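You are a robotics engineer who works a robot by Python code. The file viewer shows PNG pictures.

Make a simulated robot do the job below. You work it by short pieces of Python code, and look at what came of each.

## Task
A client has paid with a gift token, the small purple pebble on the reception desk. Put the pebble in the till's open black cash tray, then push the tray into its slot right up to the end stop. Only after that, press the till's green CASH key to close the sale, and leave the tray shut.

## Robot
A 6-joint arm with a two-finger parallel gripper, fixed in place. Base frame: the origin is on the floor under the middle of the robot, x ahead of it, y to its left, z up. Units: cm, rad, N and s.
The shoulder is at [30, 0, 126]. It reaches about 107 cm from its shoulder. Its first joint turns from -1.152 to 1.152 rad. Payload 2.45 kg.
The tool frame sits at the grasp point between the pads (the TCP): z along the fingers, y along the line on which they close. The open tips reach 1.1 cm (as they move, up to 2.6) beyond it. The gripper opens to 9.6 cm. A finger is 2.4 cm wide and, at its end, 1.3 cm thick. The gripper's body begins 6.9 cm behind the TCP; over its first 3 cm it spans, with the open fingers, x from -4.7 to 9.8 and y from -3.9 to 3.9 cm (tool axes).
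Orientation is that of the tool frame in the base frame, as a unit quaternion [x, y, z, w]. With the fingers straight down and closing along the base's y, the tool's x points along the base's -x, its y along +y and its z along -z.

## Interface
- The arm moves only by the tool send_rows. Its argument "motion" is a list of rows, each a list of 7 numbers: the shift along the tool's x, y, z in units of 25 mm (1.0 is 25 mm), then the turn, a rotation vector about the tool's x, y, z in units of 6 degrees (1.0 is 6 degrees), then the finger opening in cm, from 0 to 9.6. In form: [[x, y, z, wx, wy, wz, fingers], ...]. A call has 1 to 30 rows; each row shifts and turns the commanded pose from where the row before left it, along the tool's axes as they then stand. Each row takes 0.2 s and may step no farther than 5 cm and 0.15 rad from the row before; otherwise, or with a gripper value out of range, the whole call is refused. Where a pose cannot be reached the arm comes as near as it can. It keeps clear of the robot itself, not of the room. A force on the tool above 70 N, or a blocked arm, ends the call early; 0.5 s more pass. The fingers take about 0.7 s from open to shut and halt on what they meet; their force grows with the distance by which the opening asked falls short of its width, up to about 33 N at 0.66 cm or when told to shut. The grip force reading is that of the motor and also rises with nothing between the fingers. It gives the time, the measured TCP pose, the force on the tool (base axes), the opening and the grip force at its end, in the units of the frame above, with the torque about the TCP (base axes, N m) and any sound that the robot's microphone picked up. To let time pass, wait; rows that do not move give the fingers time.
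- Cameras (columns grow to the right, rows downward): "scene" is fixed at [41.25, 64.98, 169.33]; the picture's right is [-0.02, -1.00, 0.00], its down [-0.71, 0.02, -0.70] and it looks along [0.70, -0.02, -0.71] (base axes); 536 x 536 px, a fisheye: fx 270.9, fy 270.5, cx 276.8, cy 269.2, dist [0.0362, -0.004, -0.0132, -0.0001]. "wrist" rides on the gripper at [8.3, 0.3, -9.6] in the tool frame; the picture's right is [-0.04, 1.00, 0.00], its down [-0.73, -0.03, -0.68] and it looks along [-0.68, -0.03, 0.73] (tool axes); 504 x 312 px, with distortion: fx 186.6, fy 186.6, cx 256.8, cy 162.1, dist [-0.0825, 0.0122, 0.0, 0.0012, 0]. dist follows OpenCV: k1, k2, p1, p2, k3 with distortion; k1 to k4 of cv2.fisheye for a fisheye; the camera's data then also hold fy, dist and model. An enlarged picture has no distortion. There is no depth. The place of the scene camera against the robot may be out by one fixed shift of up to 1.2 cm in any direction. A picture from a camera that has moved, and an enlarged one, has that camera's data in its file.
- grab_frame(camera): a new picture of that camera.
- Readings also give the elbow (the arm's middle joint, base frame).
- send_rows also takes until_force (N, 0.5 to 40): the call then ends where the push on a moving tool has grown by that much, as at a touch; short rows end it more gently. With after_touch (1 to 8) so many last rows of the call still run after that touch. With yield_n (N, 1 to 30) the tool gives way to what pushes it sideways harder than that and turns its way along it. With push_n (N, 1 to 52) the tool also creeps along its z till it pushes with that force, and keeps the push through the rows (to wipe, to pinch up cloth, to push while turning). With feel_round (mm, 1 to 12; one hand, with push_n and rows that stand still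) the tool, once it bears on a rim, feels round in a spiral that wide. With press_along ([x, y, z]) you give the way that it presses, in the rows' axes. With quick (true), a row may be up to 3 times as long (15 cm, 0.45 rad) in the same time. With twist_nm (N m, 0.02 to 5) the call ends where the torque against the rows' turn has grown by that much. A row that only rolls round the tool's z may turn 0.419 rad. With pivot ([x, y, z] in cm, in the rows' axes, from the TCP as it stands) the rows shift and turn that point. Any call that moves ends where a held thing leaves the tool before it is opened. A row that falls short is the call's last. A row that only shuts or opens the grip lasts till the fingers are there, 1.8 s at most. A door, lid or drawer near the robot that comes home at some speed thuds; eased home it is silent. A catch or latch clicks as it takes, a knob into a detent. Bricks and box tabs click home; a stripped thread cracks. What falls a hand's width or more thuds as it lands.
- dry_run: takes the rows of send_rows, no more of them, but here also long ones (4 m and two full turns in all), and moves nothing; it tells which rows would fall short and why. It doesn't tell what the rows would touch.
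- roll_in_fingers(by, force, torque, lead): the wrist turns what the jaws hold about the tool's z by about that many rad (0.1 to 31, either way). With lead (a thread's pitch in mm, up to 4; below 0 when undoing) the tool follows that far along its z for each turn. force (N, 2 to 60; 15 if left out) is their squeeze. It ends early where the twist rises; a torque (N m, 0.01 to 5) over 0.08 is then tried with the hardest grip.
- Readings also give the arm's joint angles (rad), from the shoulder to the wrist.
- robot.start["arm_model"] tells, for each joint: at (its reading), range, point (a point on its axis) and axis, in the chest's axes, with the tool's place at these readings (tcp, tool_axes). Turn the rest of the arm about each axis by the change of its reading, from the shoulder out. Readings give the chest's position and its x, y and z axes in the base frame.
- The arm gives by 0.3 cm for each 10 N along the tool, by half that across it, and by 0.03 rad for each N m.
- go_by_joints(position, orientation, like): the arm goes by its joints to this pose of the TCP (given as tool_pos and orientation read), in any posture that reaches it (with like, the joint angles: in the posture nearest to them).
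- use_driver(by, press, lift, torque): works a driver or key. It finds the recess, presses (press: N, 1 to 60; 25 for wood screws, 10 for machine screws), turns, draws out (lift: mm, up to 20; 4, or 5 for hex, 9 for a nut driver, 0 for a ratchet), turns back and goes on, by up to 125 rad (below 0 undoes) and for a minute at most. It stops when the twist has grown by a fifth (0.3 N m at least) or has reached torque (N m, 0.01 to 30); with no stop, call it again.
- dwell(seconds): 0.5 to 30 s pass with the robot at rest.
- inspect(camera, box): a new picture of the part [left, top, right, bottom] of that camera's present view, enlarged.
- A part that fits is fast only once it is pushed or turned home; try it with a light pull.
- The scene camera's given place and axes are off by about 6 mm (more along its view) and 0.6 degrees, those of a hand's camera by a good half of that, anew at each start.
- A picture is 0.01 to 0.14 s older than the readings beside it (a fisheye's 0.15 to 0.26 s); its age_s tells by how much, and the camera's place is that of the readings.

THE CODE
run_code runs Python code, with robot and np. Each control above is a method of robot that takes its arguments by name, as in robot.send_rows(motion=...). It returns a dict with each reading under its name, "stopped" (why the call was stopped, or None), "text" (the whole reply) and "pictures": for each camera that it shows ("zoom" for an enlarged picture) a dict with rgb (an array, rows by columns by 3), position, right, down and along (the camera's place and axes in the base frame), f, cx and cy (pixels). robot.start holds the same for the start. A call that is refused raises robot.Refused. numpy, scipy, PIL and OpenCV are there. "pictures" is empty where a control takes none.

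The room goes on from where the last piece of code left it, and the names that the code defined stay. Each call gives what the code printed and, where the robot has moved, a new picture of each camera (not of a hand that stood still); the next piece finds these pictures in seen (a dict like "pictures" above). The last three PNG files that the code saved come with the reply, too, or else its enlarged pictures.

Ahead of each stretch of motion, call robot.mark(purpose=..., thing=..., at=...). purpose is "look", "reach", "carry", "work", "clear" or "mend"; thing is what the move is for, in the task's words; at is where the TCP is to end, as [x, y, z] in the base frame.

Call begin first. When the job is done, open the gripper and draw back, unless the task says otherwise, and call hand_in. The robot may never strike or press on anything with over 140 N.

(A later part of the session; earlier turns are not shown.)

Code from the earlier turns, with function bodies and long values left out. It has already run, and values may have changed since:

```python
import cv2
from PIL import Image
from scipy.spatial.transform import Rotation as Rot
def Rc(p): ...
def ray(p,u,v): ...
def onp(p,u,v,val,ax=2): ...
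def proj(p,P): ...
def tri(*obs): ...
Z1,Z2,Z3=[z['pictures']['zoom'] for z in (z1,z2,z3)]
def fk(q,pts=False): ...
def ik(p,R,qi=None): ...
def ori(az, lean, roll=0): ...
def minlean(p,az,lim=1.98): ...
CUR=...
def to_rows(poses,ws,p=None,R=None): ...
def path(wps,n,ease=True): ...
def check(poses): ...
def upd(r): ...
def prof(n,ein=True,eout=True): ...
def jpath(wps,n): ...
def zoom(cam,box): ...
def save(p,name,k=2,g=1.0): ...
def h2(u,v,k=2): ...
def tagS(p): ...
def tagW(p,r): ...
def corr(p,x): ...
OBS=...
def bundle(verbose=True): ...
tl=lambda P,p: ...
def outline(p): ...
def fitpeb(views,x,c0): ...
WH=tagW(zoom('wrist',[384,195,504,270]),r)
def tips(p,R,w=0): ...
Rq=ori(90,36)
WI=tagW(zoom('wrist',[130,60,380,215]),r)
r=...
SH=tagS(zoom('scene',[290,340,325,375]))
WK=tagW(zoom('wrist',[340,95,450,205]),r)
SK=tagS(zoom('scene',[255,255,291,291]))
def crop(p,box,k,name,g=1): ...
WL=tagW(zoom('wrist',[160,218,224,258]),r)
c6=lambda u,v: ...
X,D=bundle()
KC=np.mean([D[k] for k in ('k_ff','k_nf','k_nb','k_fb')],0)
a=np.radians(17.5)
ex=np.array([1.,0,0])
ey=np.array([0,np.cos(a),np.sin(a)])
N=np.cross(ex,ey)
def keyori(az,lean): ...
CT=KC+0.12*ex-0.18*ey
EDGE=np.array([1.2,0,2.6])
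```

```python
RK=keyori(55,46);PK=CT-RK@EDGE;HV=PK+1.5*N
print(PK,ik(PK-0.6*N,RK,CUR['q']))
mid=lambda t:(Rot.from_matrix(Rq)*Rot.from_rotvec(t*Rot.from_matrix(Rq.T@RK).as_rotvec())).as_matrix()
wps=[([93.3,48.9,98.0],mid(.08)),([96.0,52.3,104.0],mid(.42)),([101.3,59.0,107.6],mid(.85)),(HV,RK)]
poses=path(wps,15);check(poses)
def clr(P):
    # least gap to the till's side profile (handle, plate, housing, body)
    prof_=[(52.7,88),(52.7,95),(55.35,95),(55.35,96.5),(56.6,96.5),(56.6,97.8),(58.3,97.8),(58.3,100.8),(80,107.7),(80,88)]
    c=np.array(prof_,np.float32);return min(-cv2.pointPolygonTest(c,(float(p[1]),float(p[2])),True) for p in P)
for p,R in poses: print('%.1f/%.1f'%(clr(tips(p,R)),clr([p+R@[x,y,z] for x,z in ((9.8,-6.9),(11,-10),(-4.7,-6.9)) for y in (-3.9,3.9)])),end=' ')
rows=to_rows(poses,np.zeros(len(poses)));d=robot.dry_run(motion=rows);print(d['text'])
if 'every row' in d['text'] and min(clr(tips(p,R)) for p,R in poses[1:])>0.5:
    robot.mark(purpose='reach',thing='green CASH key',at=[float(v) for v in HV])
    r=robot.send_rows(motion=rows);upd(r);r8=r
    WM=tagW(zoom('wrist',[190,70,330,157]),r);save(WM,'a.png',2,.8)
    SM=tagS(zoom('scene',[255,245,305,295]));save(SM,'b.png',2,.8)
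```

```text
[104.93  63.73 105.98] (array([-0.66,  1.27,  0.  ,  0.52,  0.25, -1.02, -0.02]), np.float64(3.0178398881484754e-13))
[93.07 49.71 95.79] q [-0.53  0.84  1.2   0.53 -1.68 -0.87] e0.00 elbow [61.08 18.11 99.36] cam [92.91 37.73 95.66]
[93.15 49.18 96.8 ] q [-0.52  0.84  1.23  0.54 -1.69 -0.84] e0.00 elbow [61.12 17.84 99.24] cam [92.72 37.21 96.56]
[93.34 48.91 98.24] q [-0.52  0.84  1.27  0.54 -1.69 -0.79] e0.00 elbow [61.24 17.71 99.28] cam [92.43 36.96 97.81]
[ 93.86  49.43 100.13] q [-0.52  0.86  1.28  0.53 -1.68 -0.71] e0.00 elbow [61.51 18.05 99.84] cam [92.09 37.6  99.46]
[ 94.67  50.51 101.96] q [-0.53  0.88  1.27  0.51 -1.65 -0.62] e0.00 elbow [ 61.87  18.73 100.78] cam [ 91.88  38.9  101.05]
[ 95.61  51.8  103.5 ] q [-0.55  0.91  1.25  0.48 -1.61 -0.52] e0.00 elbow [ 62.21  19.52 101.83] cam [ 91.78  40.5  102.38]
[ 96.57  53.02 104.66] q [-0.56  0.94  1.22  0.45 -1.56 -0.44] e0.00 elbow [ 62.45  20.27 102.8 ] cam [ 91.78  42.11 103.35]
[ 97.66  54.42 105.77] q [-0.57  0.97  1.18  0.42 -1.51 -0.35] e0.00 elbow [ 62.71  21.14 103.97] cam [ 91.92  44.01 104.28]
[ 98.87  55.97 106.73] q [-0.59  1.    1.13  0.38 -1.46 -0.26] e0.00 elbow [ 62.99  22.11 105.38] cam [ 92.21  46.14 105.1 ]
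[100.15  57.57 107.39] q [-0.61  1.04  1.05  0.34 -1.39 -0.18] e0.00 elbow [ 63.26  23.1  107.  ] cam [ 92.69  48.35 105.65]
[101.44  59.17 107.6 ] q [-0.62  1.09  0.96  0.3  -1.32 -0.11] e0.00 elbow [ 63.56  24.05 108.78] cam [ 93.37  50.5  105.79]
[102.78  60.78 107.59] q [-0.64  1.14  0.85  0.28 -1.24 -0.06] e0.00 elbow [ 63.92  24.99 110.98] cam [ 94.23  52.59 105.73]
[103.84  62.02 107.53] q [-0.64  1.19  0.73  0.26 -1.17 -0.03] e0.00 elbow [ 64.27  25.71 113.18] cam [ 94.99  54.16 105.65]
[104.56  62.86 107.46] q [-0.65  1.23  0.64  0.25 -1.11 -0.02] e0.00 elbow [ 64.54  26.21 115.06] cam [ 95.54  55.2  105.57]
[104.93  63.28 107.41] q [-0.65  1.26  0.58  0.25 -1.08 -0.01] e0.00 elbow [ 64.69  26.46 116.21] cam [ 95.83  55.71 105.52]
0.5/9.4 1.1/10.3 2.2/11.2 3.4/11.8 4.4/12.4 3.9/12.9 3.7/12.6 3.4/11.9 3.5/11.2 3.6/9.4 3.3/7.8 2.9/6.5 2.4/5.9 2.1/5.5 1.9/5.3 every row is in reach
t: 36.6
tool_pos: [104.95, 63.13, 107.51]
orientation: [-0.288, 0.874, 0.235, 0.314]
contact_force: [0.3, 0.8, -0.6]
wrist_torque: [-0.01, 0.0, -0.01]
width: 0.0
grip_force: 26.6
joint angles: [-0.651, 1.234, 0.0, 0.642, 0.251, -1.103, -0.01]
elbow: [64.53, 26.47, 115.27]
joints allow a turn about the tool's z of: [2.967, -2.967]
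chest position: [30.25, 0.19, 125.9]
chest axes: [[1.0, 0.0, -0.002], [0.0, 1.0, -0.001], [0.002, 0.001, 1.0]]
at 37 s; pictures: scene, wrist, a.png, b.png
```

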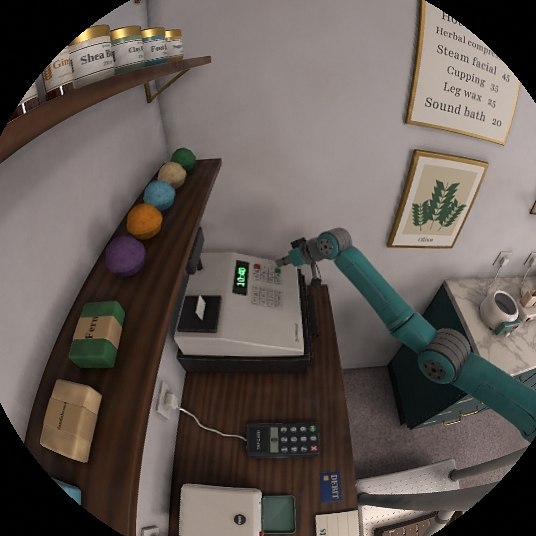

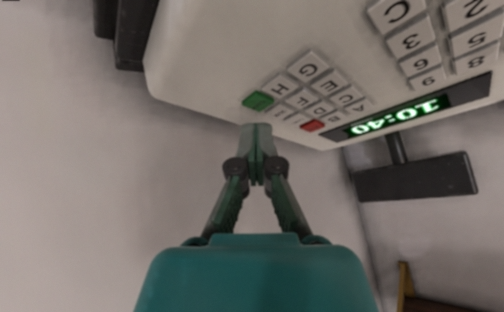

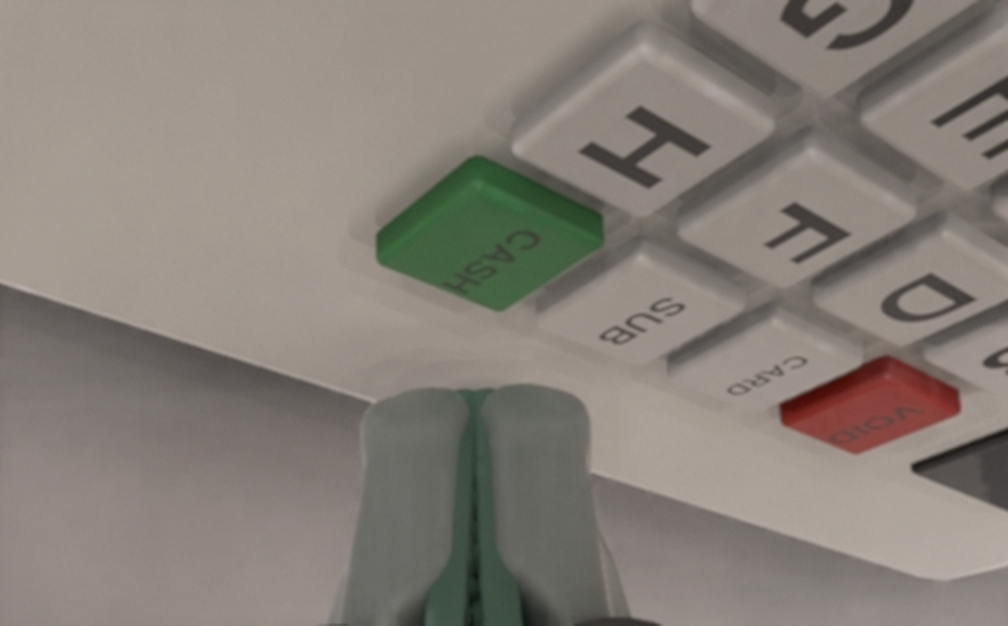

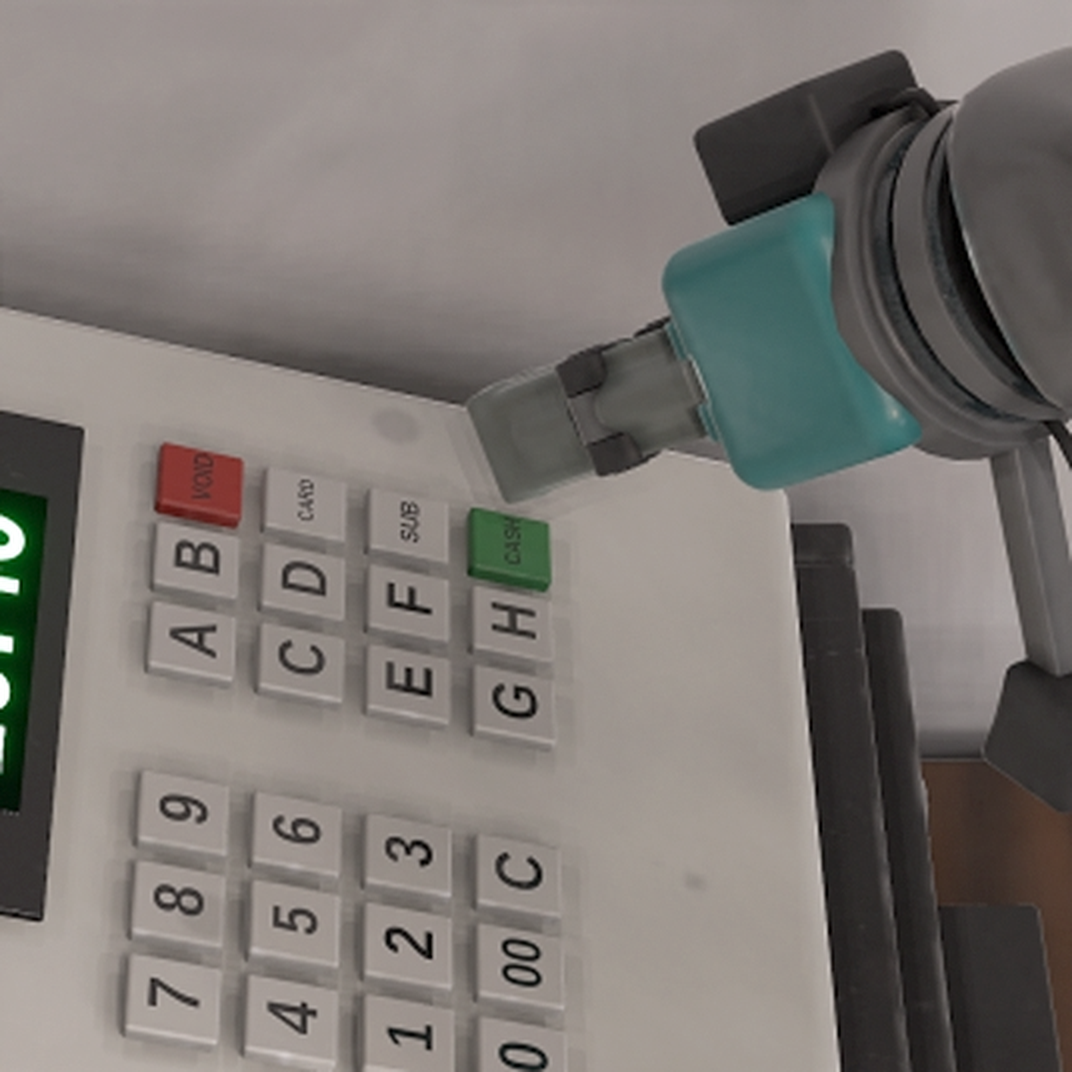

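```python
OBS['k_ff'].append((WM,*h2(376,260)));OBS['k_nf'].append((WM,*h2(478,179)));OBS['k_nb'].append((WM,*h2(605,241)));OBS['k_fb'].append((WM,*h2(498,312)))
OBS['H'].append((WM,*h2(645,148)));OBS['SUB'].append((WM,*h2(643,321)));OBS['cash'].append((WM,*h2(490,251)))
X,D=bundle(False);print(X)
KC=np.mean([D[k] for k in ('k_ff','k_nf','k_nb','k_fb')],0);print(KC,[D[k] for k in ('k_ff','k_nf','k_nb','k_fb','H','SUB')])
E=CUR['p']+CUR['R']@EDGE;print('edge rel key',[(E-KC)@e for e in (ex,ey,N)])
print('edge px',proj(corr(WM,X),[CUR['p']+CUR['R']@[1.2,y,2.6] for y in (-1,0,1)])*2, proj(corr(SM,X),[CUR['p']+CUR['R']@[x,y,2.6] for x in (1.2,-1.2) for y in (0,1)])*2)
print('key px',proj(corr(WM,X),[KC,KC+1.6*N])*2)
```

```text
[ 0.48  0.74 -1.01  0.48 -0.2   0.56  0.28  0.1  -0.35 -0.05  0.44 -0.17]
[105.02  65.02 103.36] [array([105.93,  64.11, 103.1 ]), array([104.04,  64.11, 103.1 ]), array([104.13,  65.95, 103.59]), array([105.97,  65.91, 103.63]), array([102.56,  64.99, 103.41]), array([104.96,  67.3 , 104.16])]
edge rel key [np.float64(0.24197151171766507), np.float64(-0.2820145226614901), np.float64(1.695893690961486)]
edge px [[367.2  393.02]
 [457.83 390.01]
 [548.75 386.99]] [[543.92 488.84]
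 [512.1  502.62]
 [504.51 389.42]
 [472.38 402.52]]
key px [[487.86 251.78]
 [491.36 380.86]]
at 37 s; pictures: none, as the robot has not moved
```

```python
p0=CUR['p'].copy();R0=CUR['R'].copy();off=-0.06*ex+0.06*ey
dep=[0.45,0.9,1.3,1.5]+list(np.arange(1.62,2.9,0.12))
poses=[(p0+off*min(1,dd/1.3)-dd*N,R0) for dd in dep]
back=[0.5,1.2,2.0]
poses+=[(poses[len(dep)-1][0]+b*N,R0) for b in back]
rows=to_rows(poses,np.zeros(len(poses)));d=robot.dry_run(motion=rows);print(len(dep),d['text'])
if 'every row' in d['text']:
    robot.mark(purpose='work',thing='green CASH key',at=[float(v) for v in p0+off-2.1*N])
    r=robot.send_rows(motion=rows,until_force=8,after_touch=3);upd(r);r9=r
    print('depth at stop',-(CUR['p']-p0)@N+2.0,'side',(CUR['p']-p0)@ex,(CUR['p']-p0)@ey)
    SN=tagS(zoom('scene',[175,235,345,385]));save(SN,'a.png',2,.8)
    WN=tagW(zoom('wrist',[210,40,490,214]),r);save(WN,'b.png',2,.8)
```

```text
15 every row is in reach
t: 40.9
tool_pos: [104.85, 62.96, 108.03]
orientation: [-0.288, 0.873, 0.236, 0.314]
contact_force: [0.1, -0.1, 0.3]
wrist_torque: [0.0, 0.0, 0.01]
width: 0.0
grip_force: 26.8
joint angles: [-0.651, 1.234, 0.0, 0.651, 0.25, -1.112, -0.009]
elbow: [64.53, 26.47, 115.27]
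joints allow a turn about the tool's z of: [2.967, -2.967]
a touch in row 11; it went on from row 16
chest position: [30.25, 0.18, 125.9]
chest axes: [[1.0, 0.0, -0.002], [0.0, 1.0, -0.001], [0.002, 0.001, 1.0]]
heard: click
depth at stop 1.4529471996951988 side -0.10000000000000853 -0.0057648658849793885
at 41 s; pictures: scene, wrist, a.png, b.png
```

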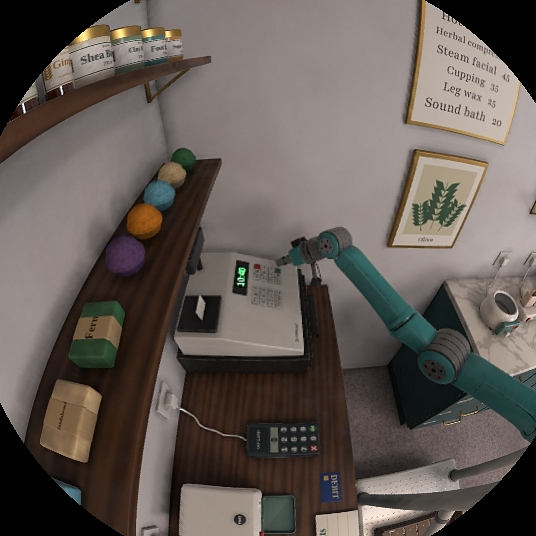

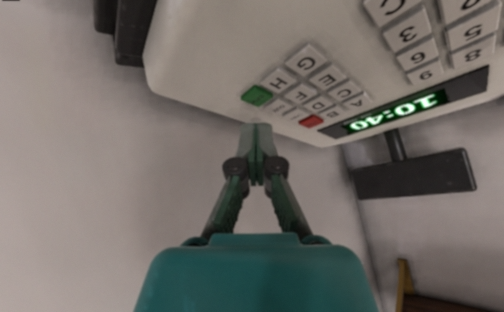

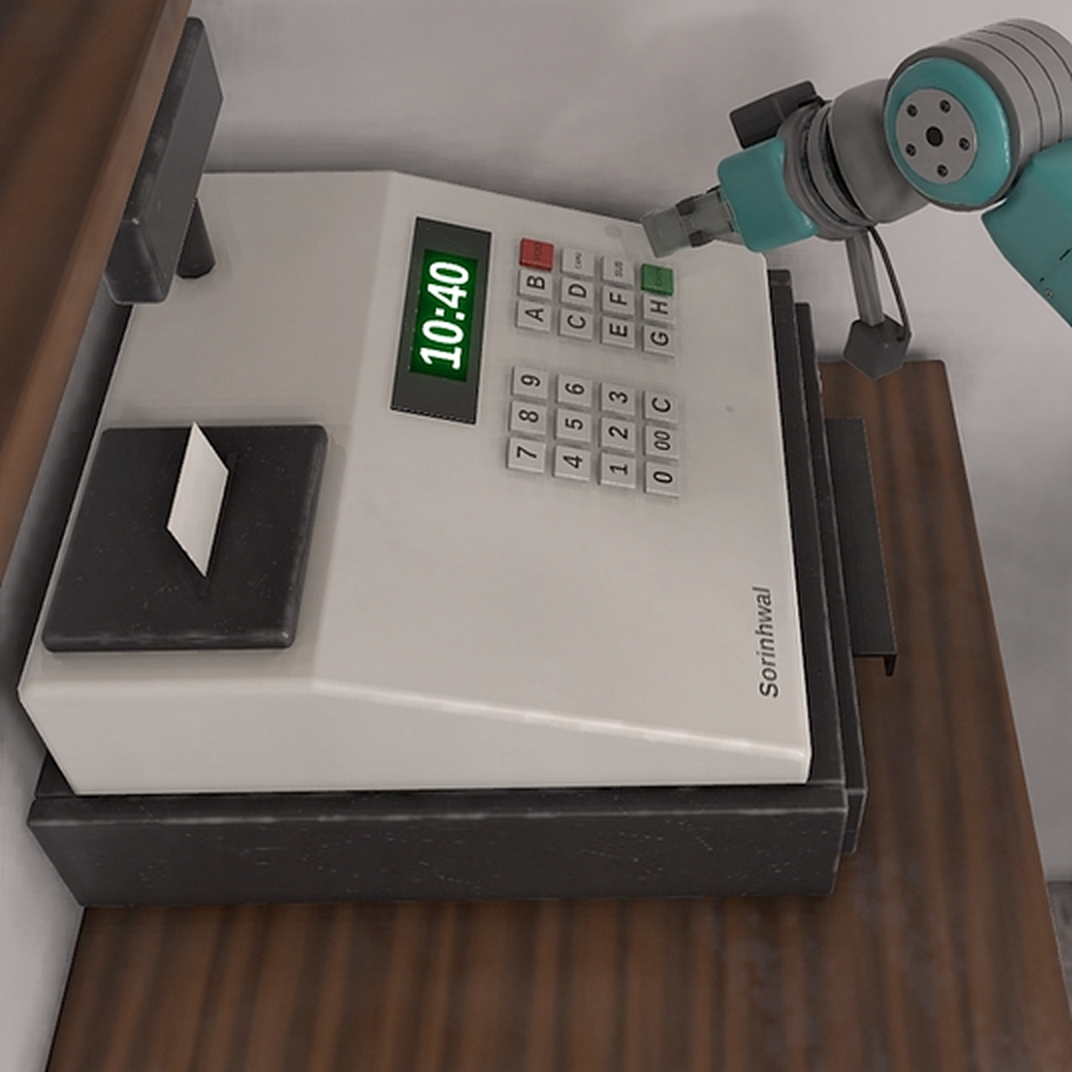

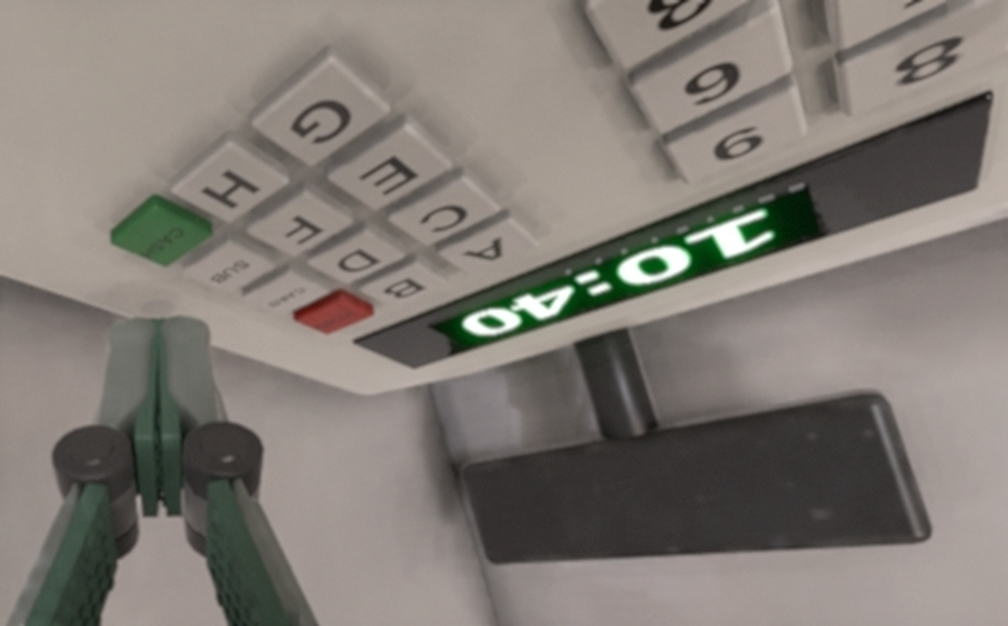

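```python
END=np.array([95.5,49.0,112.0])
poses=path([([102.5,59.5,110.6],RK),(END,RK)],10)
ws=np.clip(np.linspace(-2.4,12,10),0,9.6)
print([round(clr(tips(p,R,w)),1) for (p,R),w in zip(poses,ws)])
rows=to_rows(poses,ws);d=robot.dry_run(motion=rows);print(d['text'])
if 'every row' in d['text']:
    robot.mark(purpose='clear',thing='green CASH key',at=[float(v) for v in END])
    r=robot.send_rows(motion=rows);upd(r)
    SH2=tagS(zoom('scene',[290,340,325,375]))
    Image.fromarray(np.clip(255*(np.hstack([SH['rgb'],SH2['rgb']])/255.)**.5,0,255).astype(np.uint8)).save('a.png')
    SO=tagS(zoom('scene',[165,220,385,440]));Image.fromarray(np.hstack([Z1['rgb'],SO['rgb']])).save('b.png')
```

```text
[3.2, 4.2, 5.5, 6.7, 7.7, 8.6, 9.5, 10.1, 10.5, 10.7]
every row is in reach
t: 43.4
tool_pos: [95.42, 49.02, 111.72]
orientation: [-0.286, 0.874, 0.231, 0.316]
contact_force: [0.2, 0.0, 0.2]
wrist_torque: [-0.04, 0.04, 0.02]
width: 9.59
grip_force: 0.0
joint angles: [-0.572, 0.88, 0.0, 1.525, 0.269, -1.632, 0.066]
elbow: [61.04, 19.95, 100.59]
joints allow a turn about the tool's z of: [2.793, -2.967]
chest position: [30.24, 0.16, 125.9]
chest axes: [[1.0, 0.0, -0.002], [0.0, 1.0, -0.0008], [0.002, 0.0008, 1.0]]
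at 43 s; pictures: scene, wrist, a.png, b.png
```

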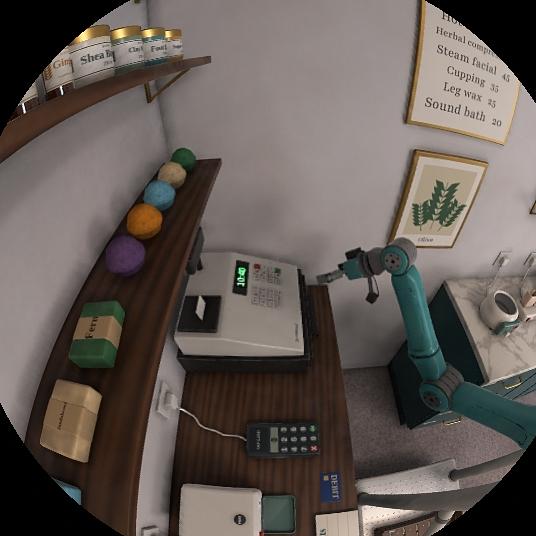

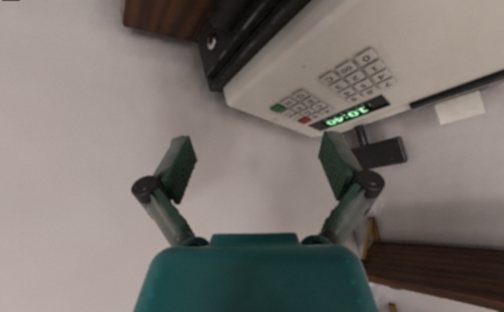

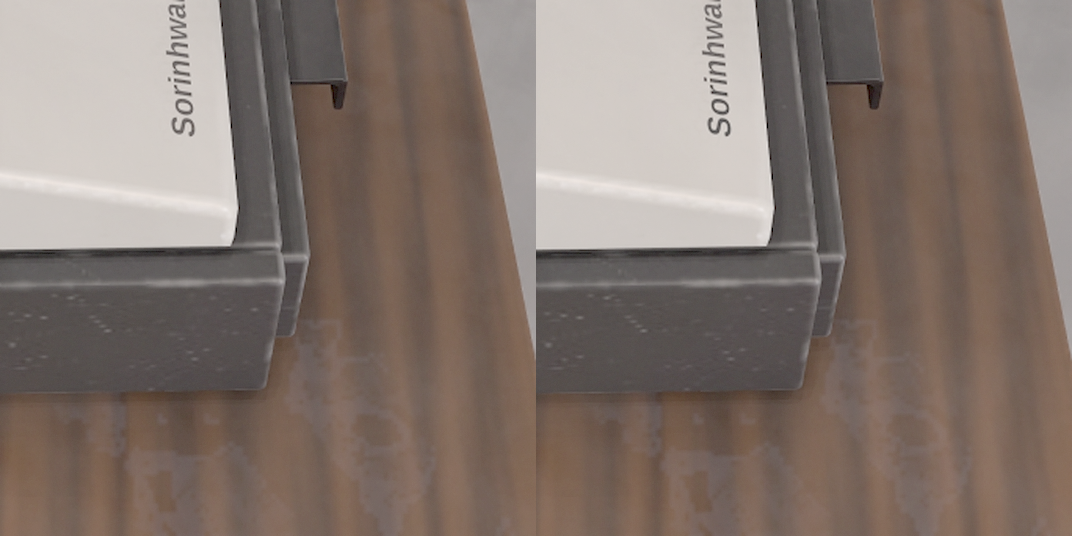

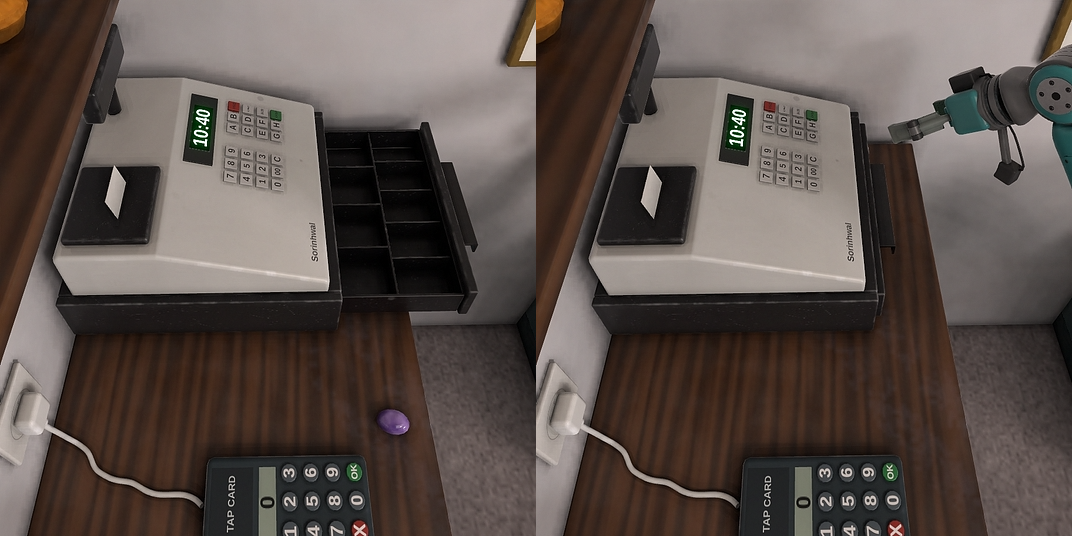

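Request:
hand_in()

```text
Handed in.
```

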